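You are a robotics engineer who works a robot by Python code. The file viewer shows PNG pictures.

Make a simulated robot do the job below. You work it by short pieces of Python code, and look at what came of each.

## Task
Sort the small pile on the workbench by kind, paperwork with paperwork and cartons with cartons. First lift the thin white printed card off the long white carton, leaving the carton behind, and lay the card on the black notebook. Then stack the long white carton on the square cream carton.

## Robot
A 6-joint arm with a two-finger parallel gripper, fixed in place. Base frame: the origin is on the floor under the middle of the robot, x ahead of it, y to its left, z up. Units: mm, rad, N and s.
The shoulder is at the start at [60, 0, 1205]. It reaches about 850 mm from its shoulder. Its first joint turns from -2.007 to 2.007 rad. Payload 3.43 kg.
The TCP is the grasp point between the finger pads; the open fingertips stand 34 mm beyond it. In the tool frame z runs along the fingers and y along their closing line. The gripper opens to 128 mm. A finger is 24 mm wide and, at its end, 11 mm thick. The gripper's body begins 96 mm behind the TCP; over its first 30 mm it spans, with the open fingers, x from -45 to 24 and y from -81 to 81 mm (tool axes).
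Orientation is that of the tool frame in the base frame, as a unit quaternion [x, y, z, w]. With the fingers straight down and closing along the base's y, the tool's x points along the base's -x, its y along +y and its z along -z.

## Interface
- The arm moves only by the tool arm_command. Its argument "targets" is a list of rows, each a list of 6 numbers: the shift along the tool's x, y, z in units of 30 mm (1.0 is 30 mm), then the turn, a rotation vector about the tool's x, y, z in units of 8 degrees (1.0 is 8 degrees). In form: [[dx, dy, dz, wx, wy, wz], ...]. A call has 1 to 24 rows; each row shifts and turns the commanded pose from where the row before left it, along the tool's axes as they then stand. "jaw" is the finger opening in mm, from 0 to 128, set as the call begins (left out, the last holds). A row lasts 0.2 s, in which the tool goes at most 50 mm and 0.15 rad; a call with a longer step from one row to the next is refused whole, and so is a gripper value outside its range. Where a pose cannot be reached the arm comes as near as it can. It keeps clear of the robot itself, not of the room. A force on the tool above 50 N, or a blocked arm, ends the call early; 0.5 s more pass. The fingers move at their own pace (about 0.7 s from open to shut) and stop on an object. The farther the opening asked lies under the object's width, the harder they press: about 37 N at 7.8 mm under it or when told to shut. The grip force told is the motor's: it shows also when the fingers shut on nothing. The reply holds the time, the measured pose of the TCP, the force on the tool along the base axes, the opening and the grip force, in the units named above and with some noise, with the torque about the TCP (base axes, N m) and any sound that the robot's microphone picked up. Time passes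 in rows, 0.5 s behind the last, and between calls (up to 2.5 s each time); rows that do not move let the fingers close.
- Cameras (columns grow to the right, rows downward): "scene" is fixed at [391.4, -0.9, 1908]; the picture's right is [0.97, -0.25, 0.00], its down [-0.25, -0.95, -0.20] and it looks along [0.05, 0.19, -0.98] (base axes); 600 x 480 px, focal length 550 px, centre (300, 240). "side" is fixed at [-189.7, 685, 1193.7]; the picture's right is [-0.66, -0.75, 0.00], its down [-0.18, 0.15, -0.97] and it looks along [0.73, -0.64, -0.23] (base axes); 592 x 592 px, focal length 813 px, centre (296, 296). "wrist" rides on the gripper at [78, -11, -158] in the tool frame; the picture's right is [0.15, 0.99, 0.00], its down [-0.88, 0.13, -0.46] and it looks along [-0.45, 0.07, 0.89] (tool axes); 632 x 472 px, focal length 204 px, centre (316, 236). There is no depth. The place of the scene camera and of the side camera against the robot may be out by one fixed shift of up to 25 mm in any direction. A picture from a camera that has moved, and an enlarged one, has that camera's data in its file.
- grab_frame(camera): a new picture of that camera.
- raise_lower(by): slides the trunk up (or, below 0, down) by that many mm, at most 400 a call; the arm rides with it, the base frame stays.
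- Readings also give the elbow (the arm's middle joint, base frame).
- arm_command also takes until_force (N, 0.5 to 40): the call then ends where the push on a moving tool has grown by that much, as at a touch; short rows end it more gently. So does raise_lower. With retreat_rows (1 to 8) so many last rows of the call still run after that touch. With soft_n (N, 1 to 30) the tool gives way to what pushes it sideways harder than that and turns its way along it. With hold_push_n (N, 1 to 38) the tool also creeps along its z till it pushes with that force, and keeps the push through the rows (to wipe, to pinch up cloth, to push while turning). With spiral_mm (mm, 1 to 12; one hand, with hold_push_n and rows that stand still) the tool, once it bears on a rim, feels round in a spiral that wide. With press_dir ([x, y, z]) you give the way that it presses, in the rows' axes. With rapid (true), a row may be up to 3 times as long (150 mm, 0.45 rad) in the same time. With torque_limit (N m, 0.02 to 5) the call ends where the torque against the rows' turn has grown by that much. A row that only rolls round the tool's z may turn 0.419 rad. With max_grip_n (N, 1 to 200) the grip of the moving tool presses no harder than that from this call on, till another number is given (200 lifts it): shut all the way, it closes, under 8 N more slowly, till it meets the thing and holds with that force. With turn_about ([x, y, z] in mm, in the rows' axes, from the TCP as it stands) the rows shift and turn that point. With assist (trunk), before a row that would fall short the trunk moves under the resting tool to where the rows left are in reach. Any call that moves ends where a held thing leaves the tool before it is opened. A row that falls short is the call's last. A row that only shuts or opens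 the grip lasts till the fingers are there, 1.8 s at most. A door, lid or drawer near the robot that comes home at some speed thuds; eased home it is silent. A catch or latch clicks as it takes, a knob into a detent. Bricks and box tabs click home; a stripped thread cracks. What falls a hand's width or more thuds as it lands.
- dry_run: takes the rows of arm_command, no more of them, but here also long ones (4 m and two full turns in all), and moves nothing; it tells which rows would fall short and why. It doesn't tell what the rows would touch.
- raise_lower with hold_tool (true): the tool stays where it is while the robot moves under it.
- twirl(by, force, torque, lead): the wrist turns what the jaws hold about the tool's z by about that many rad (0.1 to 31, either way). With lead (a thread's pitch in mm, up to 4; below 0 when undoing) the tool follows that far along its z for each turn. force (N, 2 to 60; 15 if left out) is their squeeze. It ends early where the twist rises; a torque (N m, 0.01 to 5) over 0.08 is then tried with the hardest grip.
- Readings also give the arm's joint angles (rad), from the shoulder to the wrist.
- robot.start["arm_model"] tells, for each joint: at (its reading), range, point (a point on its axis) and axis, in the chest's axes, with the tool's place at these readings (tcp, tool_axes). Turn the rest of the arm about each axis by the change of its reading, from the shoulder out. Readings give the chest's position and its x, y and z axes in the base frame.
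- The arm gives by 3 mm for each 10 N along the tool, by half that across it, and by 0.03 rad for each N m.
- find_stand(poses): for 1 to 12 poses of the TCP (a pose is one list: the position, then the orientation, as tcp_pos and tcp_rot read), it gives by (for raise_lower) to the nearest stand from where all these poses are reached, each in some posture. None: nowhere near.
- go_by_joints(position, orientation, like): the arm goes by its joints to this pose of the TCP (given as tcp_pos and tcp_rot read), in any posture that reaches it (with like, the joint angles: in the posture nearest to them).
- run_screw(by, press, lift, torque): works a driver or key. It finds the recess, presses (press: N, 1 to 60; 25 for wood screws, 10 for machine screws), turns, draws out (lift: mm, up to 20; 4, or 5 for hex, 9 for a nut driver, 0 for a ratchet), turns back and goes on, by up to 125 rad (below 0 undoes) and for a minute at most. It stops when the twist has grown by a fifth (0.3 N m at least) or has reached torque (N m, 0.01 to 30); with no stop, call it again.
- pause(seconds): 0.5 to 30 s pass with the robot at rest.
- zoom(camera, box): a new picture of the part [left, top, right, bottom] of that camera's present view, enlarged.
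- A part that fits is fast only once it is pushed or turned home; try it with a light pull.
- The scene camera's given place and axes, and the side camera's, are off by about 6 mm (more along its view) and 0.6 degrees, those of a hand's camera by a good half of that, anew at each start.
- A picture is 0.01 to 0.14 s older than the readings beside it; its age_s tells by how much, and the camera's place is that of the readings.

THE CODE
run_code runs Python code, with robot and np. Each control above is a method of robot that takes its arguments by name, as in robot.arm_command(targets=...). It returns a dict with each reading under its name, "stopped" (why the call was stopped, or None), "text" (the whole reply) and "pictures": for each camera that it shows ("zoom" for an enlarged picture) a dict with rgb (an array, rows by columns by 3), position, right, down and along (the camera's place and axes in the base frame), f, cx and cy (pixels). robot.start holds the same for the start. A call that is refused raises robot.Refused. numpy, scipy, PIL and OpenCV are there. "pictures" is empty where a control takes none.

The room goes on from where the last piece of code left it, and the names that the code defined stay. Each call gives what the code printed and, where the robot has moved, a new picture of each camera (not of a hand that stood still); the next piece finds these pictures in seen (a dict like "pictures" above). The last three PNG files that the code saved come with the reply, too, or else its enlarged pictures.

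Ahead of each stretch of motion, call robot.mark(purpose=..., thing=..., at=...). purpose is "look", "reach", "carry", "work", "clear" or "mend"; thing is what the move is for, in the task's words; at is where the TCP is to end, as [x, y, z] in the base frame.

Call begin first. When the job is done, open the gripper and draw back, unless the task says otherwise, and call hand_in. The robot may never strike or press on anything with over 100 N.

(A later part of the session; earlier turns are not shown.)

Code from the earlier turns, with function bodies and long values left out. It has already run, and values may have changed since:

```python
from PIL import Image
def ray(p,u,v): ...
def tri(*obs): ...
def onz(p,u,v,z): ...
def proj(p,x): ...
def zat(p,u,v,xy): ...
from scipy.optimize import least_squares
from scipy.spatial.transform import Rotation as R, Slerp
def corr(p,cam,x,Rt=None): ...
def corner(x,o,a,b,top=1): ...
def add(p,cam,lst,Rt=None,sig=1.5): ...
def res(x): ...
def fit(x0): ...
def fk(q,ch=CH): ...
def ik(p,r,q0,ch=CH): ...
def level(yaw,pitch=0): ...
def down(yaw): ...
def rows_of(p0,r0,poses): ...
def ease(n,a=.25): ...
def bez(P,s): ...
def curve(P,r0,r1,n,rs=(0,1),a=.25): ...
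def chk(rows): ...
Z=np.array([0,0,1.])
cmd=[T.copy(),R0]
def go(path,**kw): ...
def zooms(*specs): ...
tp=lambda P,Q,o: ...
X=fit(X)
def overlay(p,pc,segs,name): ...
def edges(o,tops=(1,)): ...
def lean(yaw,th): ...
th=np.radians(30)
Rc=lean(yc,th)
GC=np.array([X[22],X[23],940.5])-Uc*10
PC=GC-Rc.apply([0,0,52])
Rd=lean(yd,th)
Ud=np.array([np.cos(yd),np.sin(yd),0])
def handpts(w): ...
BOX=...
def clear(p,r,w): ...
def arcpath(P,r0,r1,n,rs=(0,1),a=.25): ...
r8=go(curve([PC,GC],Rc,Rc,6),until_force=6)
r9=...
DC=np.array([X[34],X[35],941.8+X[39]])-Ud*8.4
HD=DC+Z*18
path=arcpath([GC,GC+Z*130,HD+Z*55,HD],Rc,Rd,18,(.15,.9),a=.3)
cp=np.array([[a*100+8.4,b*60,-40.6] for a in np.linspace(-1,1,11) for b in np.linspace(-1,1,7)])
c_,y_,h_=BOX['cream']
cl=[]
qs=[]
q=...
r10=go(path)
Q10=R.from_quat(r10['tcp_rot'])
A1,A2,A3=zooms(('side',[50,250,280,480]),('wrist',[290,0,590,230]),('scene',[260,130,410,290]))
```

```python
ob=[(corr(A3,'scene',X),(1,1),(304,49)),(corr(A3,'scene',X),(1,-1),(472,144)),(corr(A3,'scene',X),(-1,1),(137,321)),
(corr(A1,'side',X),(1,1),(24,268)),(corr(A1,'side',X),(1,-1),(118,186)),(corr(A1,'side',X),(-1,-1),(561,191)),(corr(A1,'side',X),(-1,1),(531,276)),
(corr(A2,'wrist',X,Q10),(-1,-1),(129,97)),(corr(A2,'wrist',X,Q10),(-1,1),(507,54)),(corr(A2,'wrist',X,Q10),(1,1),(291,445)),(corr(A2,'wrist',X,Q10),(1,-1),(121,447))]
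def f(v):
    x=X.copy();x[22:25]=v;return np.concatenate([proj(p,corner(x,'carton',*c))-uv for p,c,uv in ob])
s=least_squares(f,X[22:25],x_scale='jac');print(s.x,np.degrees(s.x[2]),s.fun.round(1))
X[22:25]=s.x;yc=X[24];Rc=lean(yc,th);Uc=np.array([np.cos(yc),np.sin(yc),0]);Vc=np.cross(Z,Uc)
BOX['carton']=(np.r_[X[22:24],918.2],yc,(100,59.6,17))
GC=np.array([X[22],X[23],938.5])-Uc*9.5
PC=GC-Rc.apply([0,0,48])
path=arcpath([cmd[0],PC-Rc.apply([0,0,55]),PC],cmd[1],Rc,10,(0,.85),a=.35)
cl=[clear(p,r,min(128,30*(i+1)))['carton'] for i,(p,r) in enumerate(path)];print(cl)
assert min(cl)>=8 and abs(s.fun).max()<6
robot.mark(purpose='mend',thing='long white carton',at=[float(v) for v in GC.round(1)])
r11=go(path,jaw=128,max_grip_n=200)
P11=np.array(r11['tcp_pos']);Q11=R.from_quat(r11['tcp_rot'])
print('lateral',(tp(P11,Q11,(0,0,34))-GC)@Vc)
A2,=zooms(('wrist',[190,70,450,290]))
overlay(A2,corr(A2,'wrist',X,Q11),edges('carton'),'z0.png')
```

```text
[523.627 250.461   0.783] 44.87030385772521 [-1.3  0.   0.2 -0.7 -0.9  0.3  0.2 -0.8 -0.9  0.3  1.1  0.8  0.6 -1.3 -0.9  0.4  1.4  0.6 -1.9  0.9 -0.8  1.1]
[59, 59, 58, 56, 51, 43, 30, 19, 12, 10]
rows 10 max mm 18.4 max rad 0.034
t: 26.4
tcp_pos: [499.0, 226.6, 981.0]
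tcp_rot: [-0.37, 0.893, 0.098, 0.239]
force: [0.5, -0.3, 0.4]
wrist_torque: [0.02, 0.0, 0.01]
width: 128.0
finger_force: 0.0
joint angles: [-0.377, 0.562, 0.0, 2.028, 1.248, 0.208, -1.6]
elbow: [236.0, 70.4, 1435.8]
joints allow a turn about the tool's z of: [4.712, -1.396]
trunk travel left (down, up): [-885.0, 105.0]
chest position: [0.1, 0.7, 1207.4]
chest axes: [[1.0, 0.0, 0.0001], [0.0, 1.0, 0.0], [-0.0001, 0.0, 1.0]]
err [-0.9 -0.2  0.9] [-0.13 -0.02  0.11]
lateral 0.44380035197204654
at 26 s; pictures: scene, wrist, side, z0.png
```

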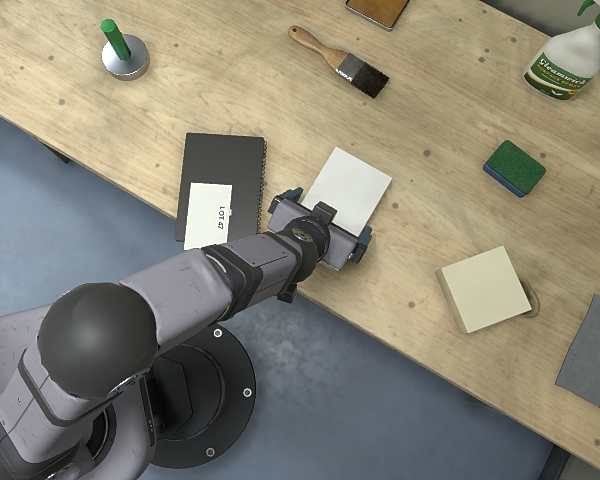

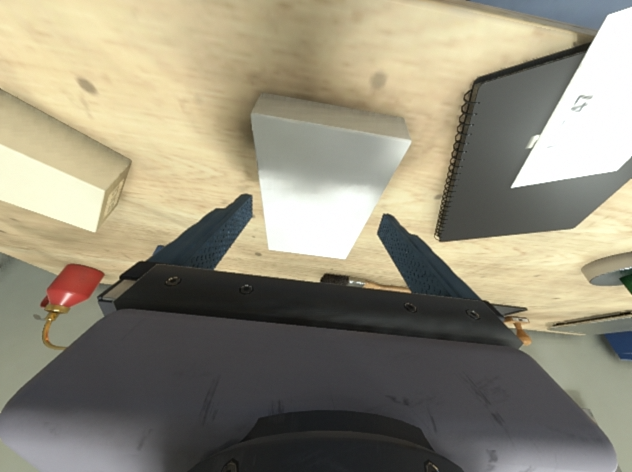

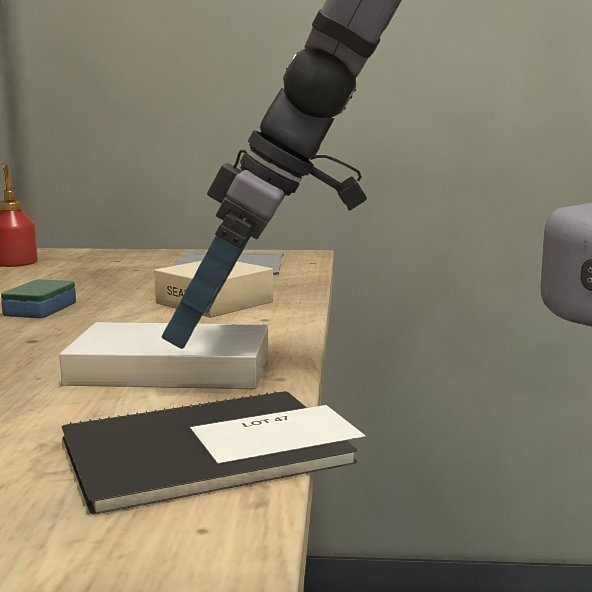

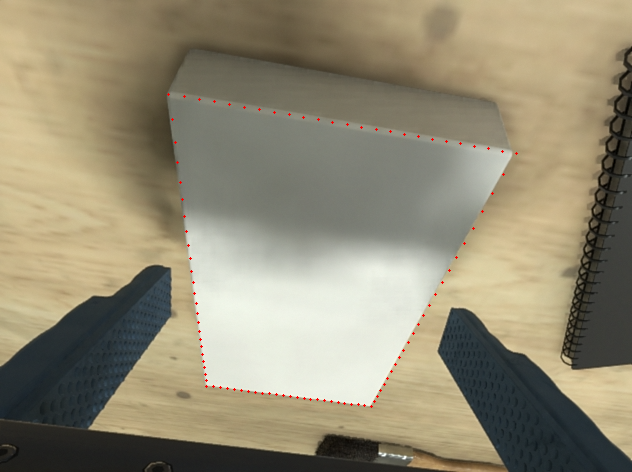

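```python
GC=GC-Vc*1.3-Uc*1.0
r12=go(curve([PC,GC],Rc,Rc,6),until_force=6)
if r12['stopped'] is None:
    r13=go([(GC,Rc)]*2,jaw=0)
    B1=robot.zoom(camera='side',box=[50,220,280,450])['pictures']['zoom']
    B2=robot.zoom(camera='wrist',box=[190,60,470,300])['pictures']['zoom']
    robot.mark(purpose='carry',thing='long white carton',at=[float(v) for v in DC.round(1)])
    L1=GC+Z*12
    r14=go(curve([GC,L1],Rc,Rc,4,a=.4)+[(L1,Rc)]*2)
A1,A2=zooms(('side',[50,220,280,450]),('wrist',[190,60,470,300]))
Image.fromarray(B2['rgb']).save('b2.png')
```

```text
rows 6 max mm 10.2 max rad 0.0
t: 28.9
tcp_pos: [517.3, 243.4, 937.6]
tcp_rot: [-0.37, 0.893, 0.098, 0.239]
force: [0.2, 0.2, -0.4]
wrist_torque: [0.03, 0.0, 0.02]
width: 128.0
finger_force: 0.0
joint angles: [-0.398, 0.726, 0.0, 1.913, 1.494, 0.187, -1.833]
elbow: [264.3, 82.8, 1403.2]
joints allow a turn about the tool's z of: [4.887, -1.222]
trunk travel left (down, up): [-885.0, 105.0]
chest position: [0.2, 0.7, 1207.4]
chest axes: [[1.0, 0.0, 0.0], [0.0, 1.0, 0.0], [0.0, 0.0, 1.0]]
err [ 0.2  1.3 -0.9] [-0.13 -0.02  0.11]
rows 2 max mm 0.0 max rad 0.0
t: 29.9
tcp_pos: [517.1, 243.6, 937.9]
tcp_rot: [-0.37, 0.893, 0.098, 0.239]
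force: [0.7, 1.1, 0.2]
mean force: [-0.17, 0.11, 0.43]
wrist_torque: [0.15, -0.21, 0.07]
width: 116.9
finger_force: 36.5
joint angles: [-0.398, 0.724, 0.0, 1.913, 1.492, 0.188, -1.831]
elbow: [264.3, 82.8, 1403.2]
joints allow a turn about the tool's z of: [4.887, -1.222]
trunk travel left (down, up): [-885.0, 105.0]
chest position: [0.2, 0.7, 1207.4]
chest axes: [[1.0, 0.0, 0.0], [0.0, 1.0, 0.0], [0.0, 0.0, 1.0]]
err [-0.   1.5 -0.6] [-0.13 -0.02  0.11]
rows 6 max mm 4.5 max rad 0.0
t: 31.2
tcp_pos: [519.1, 242.9, 951.0]
tcp_rot: [-0.37, 0.893, 0.098, 0.239]
force: [0.4, 0.7, -2.1]
mean force: [0.1, -0.18, -2.08]
wrist_torque: [0.03, 0.02, 0.01]
width: 116.9
finger_force: 36.6
joint angles: [-0.398, 0.691, 0.0, 1.918, 1.337, 0.192, -1.674]
elbow: [258.7, 85.9, 1413.6]
joints allow a turn about the tool's z of: [4.712, -1.396]
trunk travel left (down, up): [-885.0, 105.0]
chest position: [0.5, 0.8, 1207.4]
chest axes: [[1.0, 0.0, -0.0002], [0.0, 1.0, -0.0001], [0.0002, 0.0001, 1.0]]
err [2.  0.8 0.5] [-0.13 -0.02  0.11]
at 31 s; pictures: scene, wrist, side, z0.png, z1.png, b2.png
```

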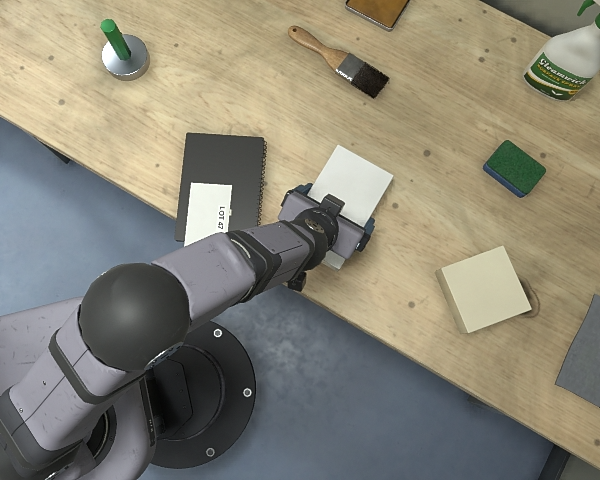

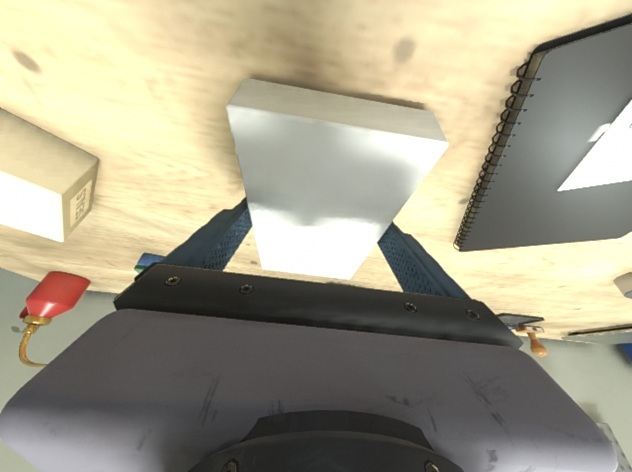

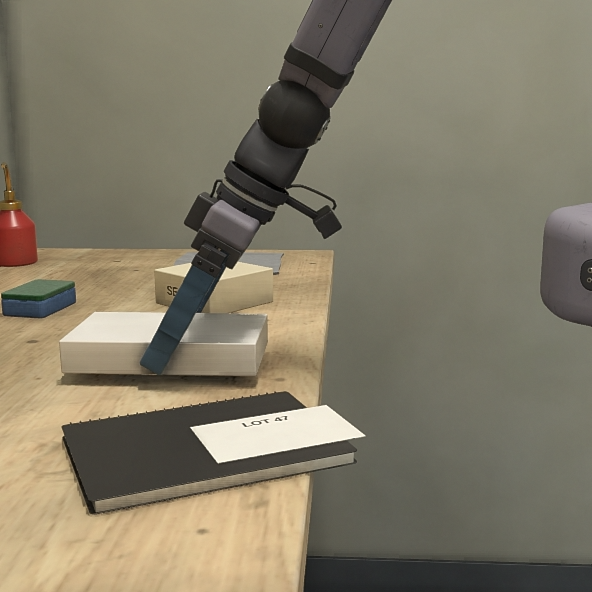

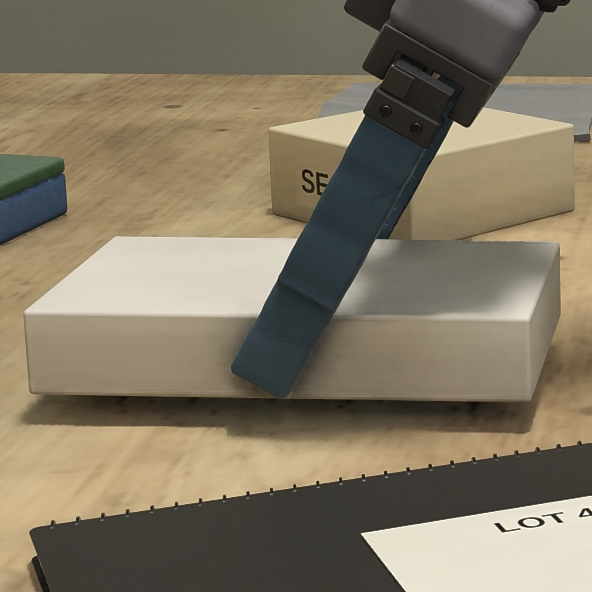

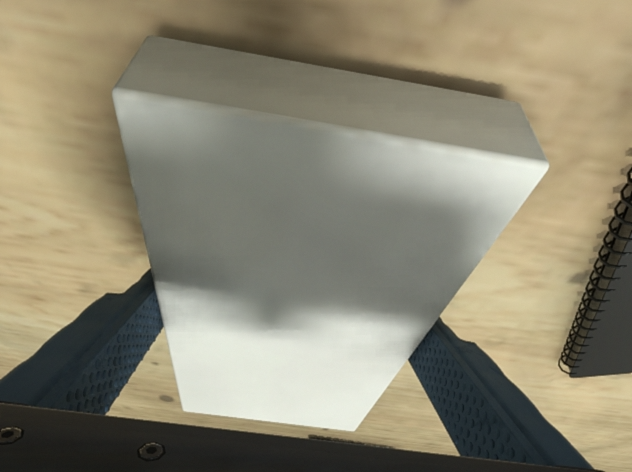

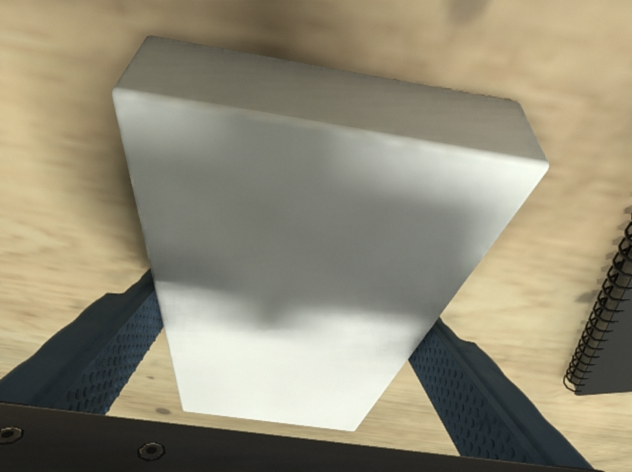

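```python
P13=np.array(r13['tcp_pos']);offU=(np.r_[X[22:24],0]-P13)@Uc;offZ=P13[2]-X[21];print(offU,offZ)
DC=np.array([X[34],X[35],X[21]+X[39]+offZ])-Ud*offU
HD=DC+Z*16
path=arcpath([L1,L1+Z*85,HD+Z*30,HD],Rc,Rd,22,(.15,.9),a=.3)
cp=np.array([[a*100+offU,b*60,-offZ] for a in np.linspace(-1,1,11) for b in np.linspace(-1,1,7)]);cl=[]
for p,r in path:
    P=p+(r*lean(0,th).inv()).apply(cp);d=abs(R.from_euler('z',-y_).apply(P-c_))-h_;cl.append(np.linalg.norm(np.maximum(d,0),axis=1).min())
print(np.round(cl));assert min(cl)>14
robot.mark(purpose='carry',thing='long white carton',at=[float(v) for v in DC.round(1)])
r15=go(path)
A1,A2,A3=zooms(('side',[110,150,310,350]),('wrist',[190,60,470,300]),('scene',[400,205,570,365]))
```

```text
9.466260618450084 36.735234766375925
[149. 149. 147. 141. 131. 116.  98.  79.  60.  44.  34.  34.  35.  35.  35.  33.  31.  28.  25.  21.  17.  16.]
rows 22 max mm 20.8 max rad 0.052
t: 35.9
tcp_pos: [723.7, 40.4, 1002.3]
tcp_rot: [-0.048, 0.964, 0.012, 0.261]
force: [0.5, 0.3, -3.0]
wrist_torque: [-0.03, 0.0, 0.01]
width: 116.9
finger_force: 37.2
joint angles: [-0.056, 0.949, 0.0, 1.175, 0.04, 0.492, -0.072]
elbow: [320.2, 15.2, 1351.4]
joints allow a turn about the tool's z of: [2.967, -2.967]
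trunk travel left (down, up): [-885.0, 105.0]
chest position: [0.5, 0.7, 1207.4]
chest axes: [[1.0, 0.0, -0.0003], [0.0, 1.0, 0.0], [0.0003, 0.0, 1.0]]
err [ 0.6 -0.9 -0.4] [-0.08 -0.3   0.28]
at 36 s; pictures: scene, wrist, side, z0.png, z1.png, z2.png
```

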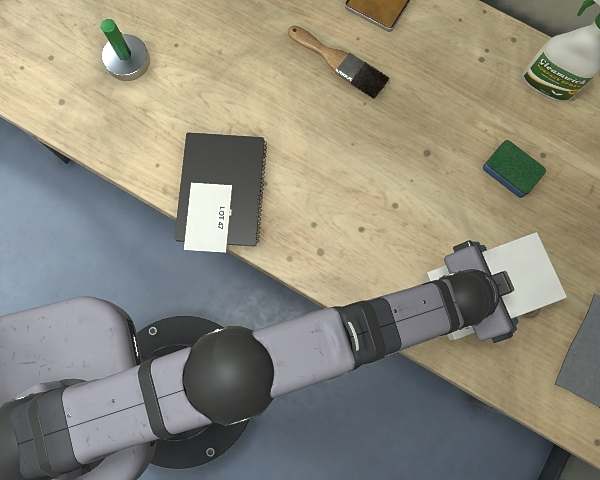

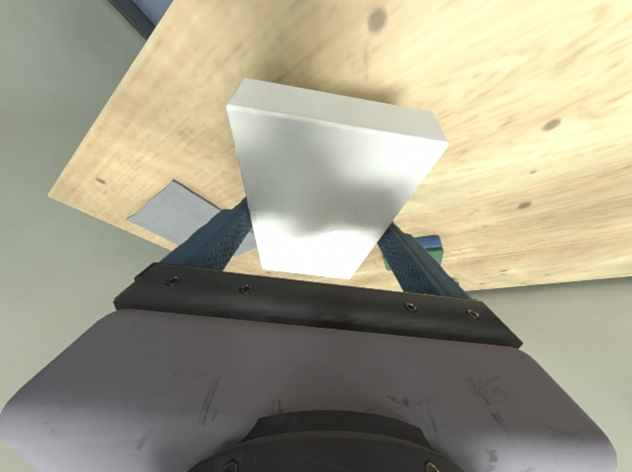

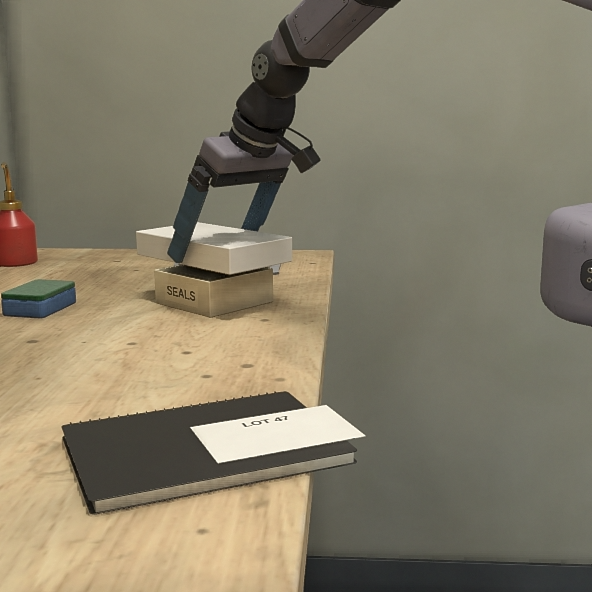

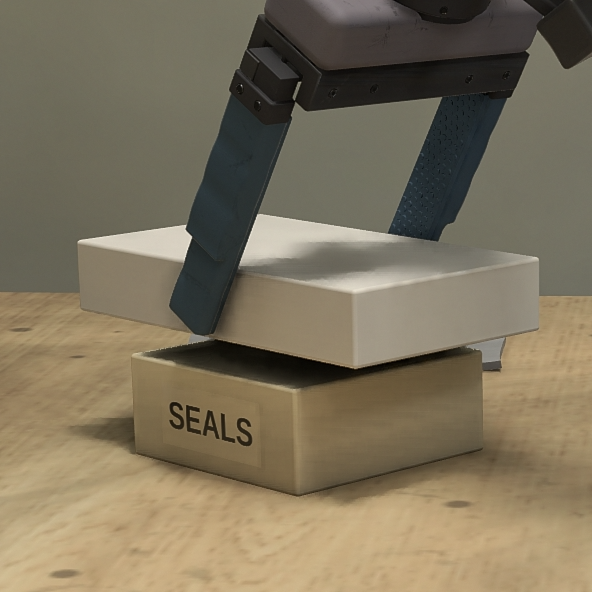

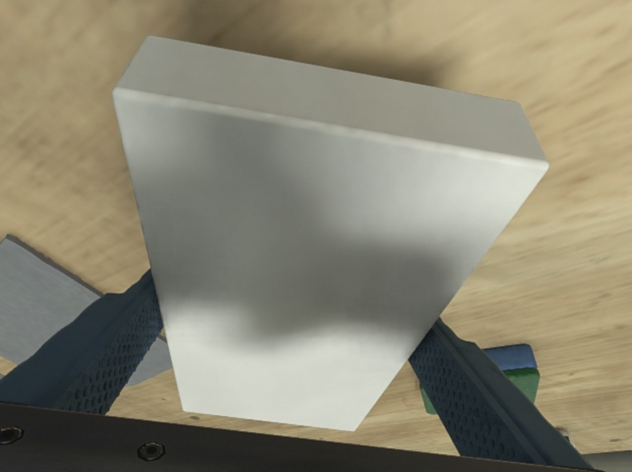

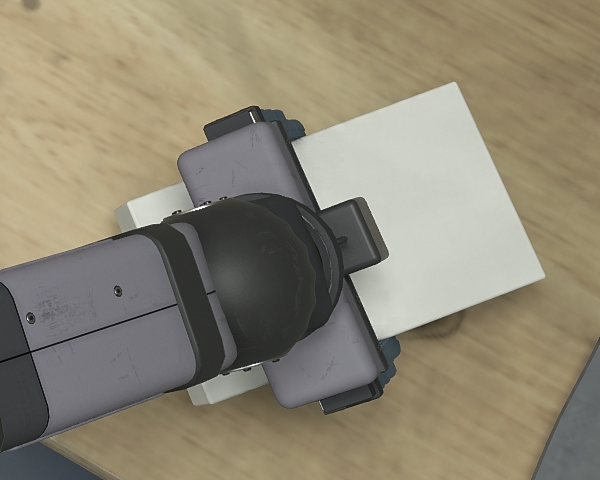

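```python
c=corr(A3,'scene',X);zt=1002.3-offZ+X[27]
cs=np.array([onz(c,*uv,zt) for uv in[(127,204),(456,81),(546,277),(209,404)]]);print(cs.mean(0),X[34:36])
assert np.linalg.norm(cs.mean(0)[:2]-X[34:36])<5
r16=go([(HD-Z*d,Rd) for d in(4,8,11.5,14,15.5,16.7,17.7,18.7)],until_force=3)
A1,=zooms(('side',[110,150,310,350]))
```

```text
[733.425  42.175 999.6  ] [732.567  42.153]
rows 8 max mm 4.0 max rad 0.0
t: 37.8
tcp_pos: [722.5, 40.5, 988.2]
tcp_rot: [-0.048, 0.965, 0.012, 0.258]
force: [0.2, -0.4, -0.4]
wrist_torque: [0.01, 0.07, 0.0]
width: 116.9
finger_force: 36.6
joint angles: [-0.056, 0.981, 0.0, 1.166, 0.044, 0.471, -0.077]
elbow: [327.4, 14.3, 1340.5]
joints allow a turn about the tool's z of: [2.967, -2.967]
trunk travel left (down, up): [-885.0, 105.0]
chest position: [0.3, 0.7, 1207.3]
chest axes: [[1.0, 0.0, -0.0001], [0.0, 1.0, 0.0], [0.0001, 0.0, 1.0]]
stopped in row 7: the force on the tool changed by as much as was asked; the commanded pose now lies on the row's line, as far along as the tool got
err [-0.6 -0.8  4.2] [-0.1   0.06  0.28]
at 38 s; pictures: scene, wrist, side, z0.png
```

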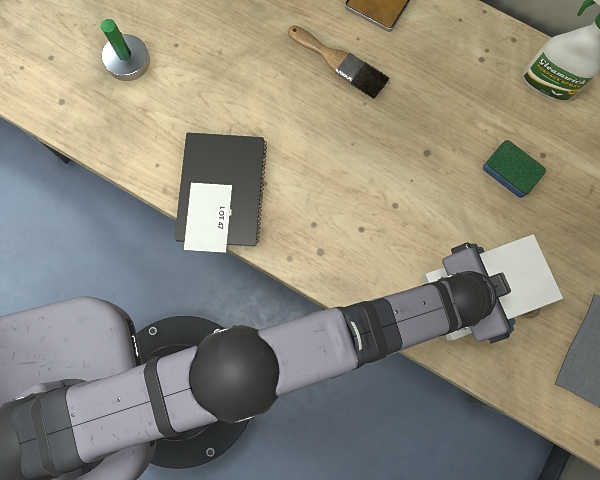

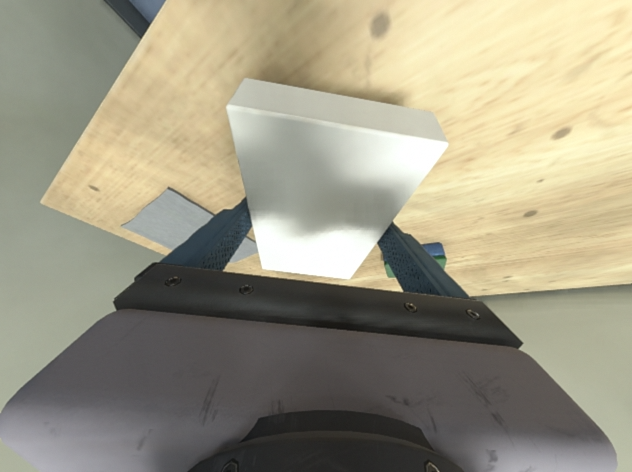

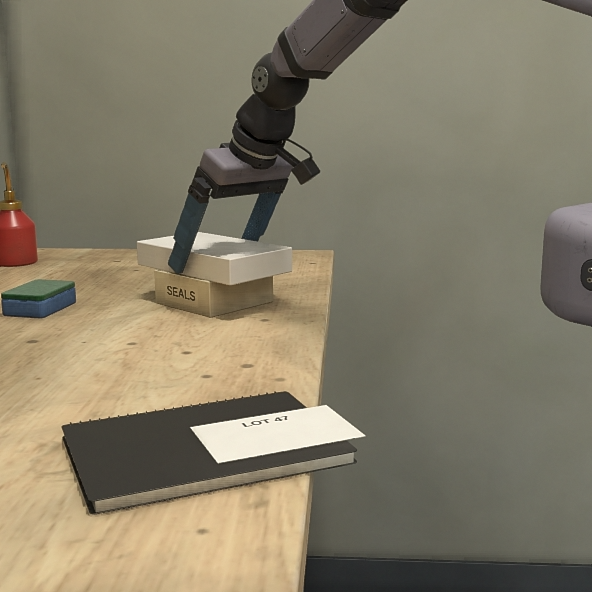

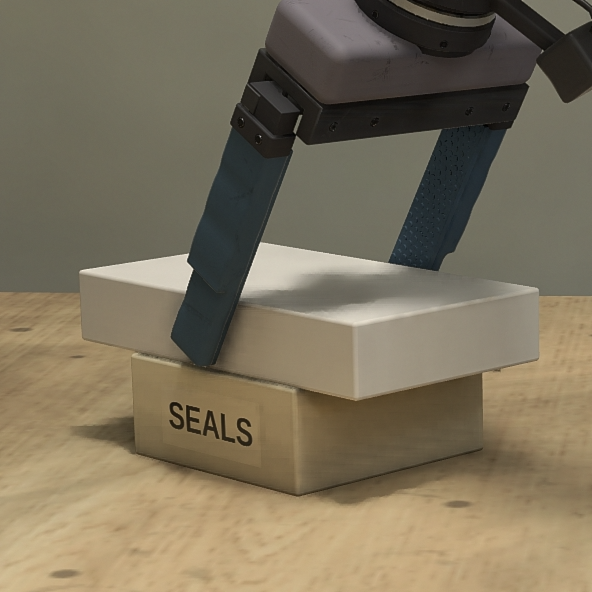

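```python
E=cmd[0]-cmd[1].apply([0,0,140])
robot.mark(purpose='clear',thing='long white carton',at=[float(v) for v in E.round(1)])
r17=go([(cmd[0],cmd[1])],jaw=128)
if r17['width']>126:
    r18=go(curve([cmd[0],E],cmd[1],cmd[1],9,a=.45))
A1,A2,A3=zooms(('side',[50,200,390,540]),('scene',[160,120,300,270]),('scene',[400,205,580,365]))
```

```text
rows 1 max mm 0.0 max rad 0.0
t: 38.4
tcp_pos: [724.1, 41.3, 989.0]
tcp_rot: [-0.048, 0.965, 0.012, 0.258]
force: [0.2, 0.6, -0.1]
mean force: [0.09, -0.05, -0.56]
wrist_torque: [-0.03, 0.01, 0.02]
width: 128.3
finger_force: 0.1
joint angles: [-0.054, 0.986, 0.0, 1.157, 0.044, 0.476, -0.077]
elbow: [323.7, 15.1, 1340.6]
joints allow a turn about the tool's z of: [2.967, -2.967]
trunk travel left (down, up): [-885.0, 105.0]
chest position: [0.2, 0.7, 1207.4]
chest axes: [[1.0, 0.0, 0.0], [0.0, 1.0, 0.0], [0.0, 0.0, 1.0]]
err [1.6 0.8 0.8] [0. 0. 0.]
rows 9 max mm 28.3 max rad 0.0
t: 40.6
tcp_pos: [653.3, 36.8, 1111.3]
tcp_rot: [-0.048, 0.965, 0.011, 0.258]
force: [-0.1, 0.7, -0.6]
wrist_torque: [-0.02, 0.0, 0.03]
width: 128.3
finger_force: 0.1
joint angles: [-0.051, 0.552, 0.0, 1.508, 0.042, 0.559, -0.077]
elbow: [246.9, 8.2, 1441.1]
joints allow a turn about the tool's z of: [2.967, -2.967]
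trunk travel left (down, up): [-885.0, 105.0]
chest position: [-0.1, 0.8, 1207.4]
chest axes: [[1.0, 0.0, 0.0003], [0.0, 1.0, -0.0001], [-0.0003, 0.0001, 1.0]]
err [0.3 3.  1.8] [-0.11 -0.01 -0.03]
at 41 s; pictures: scene, wrist, side, z0.png, z1.png, z2.png
```

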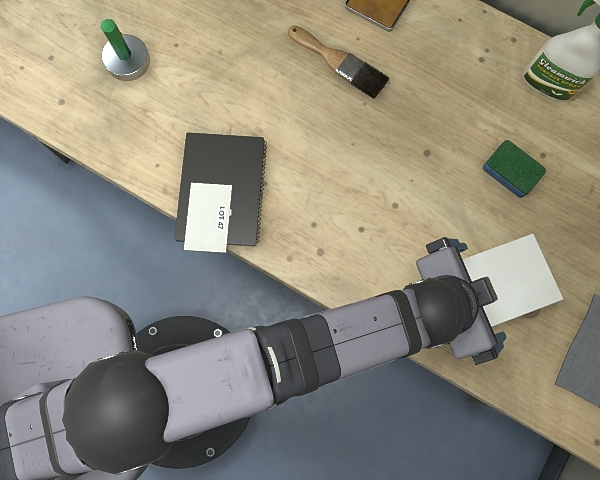

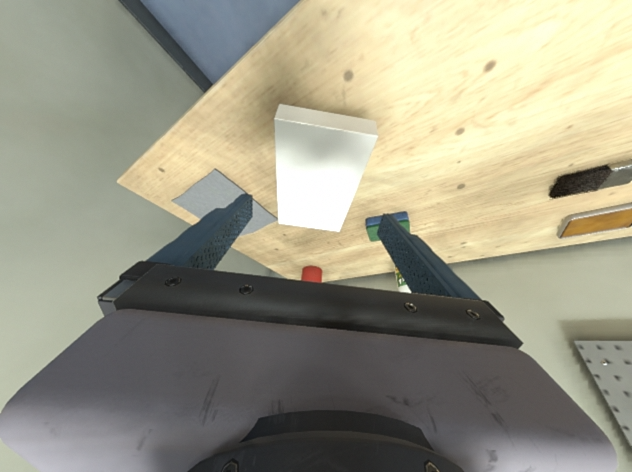

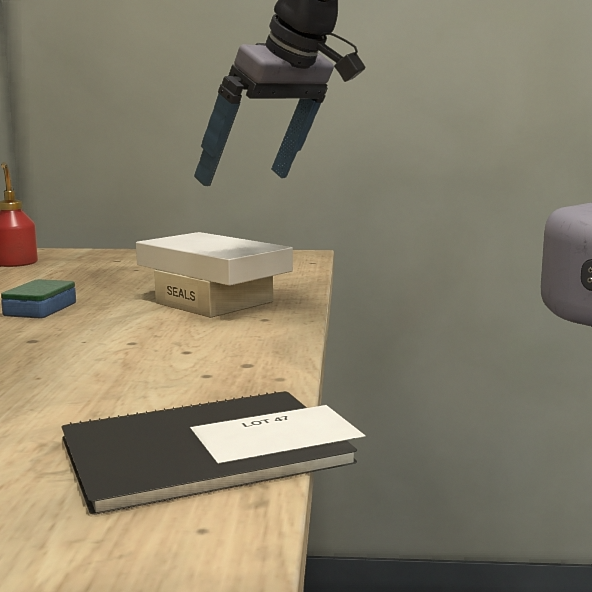

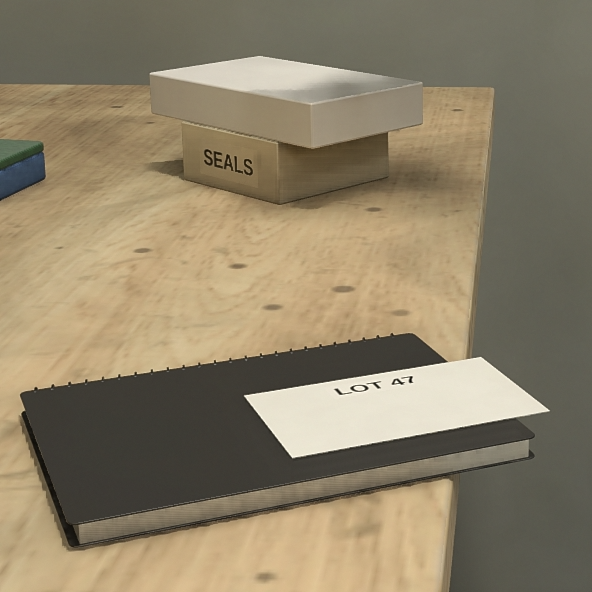

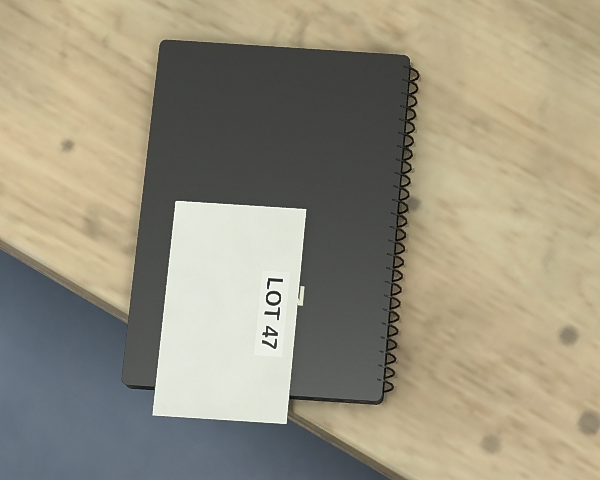

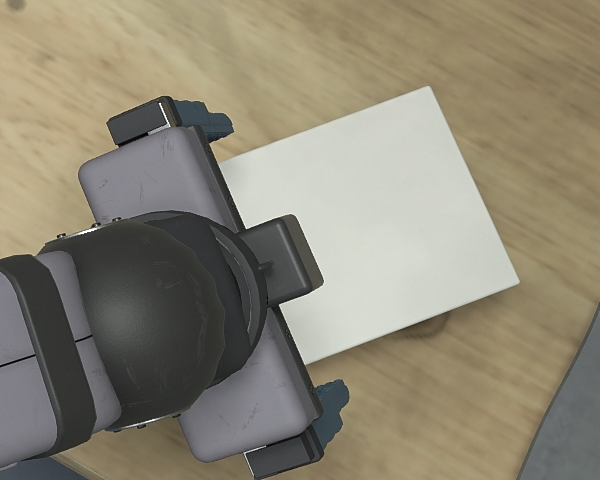

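Request:
hand_in()

```text
Handed in.
```

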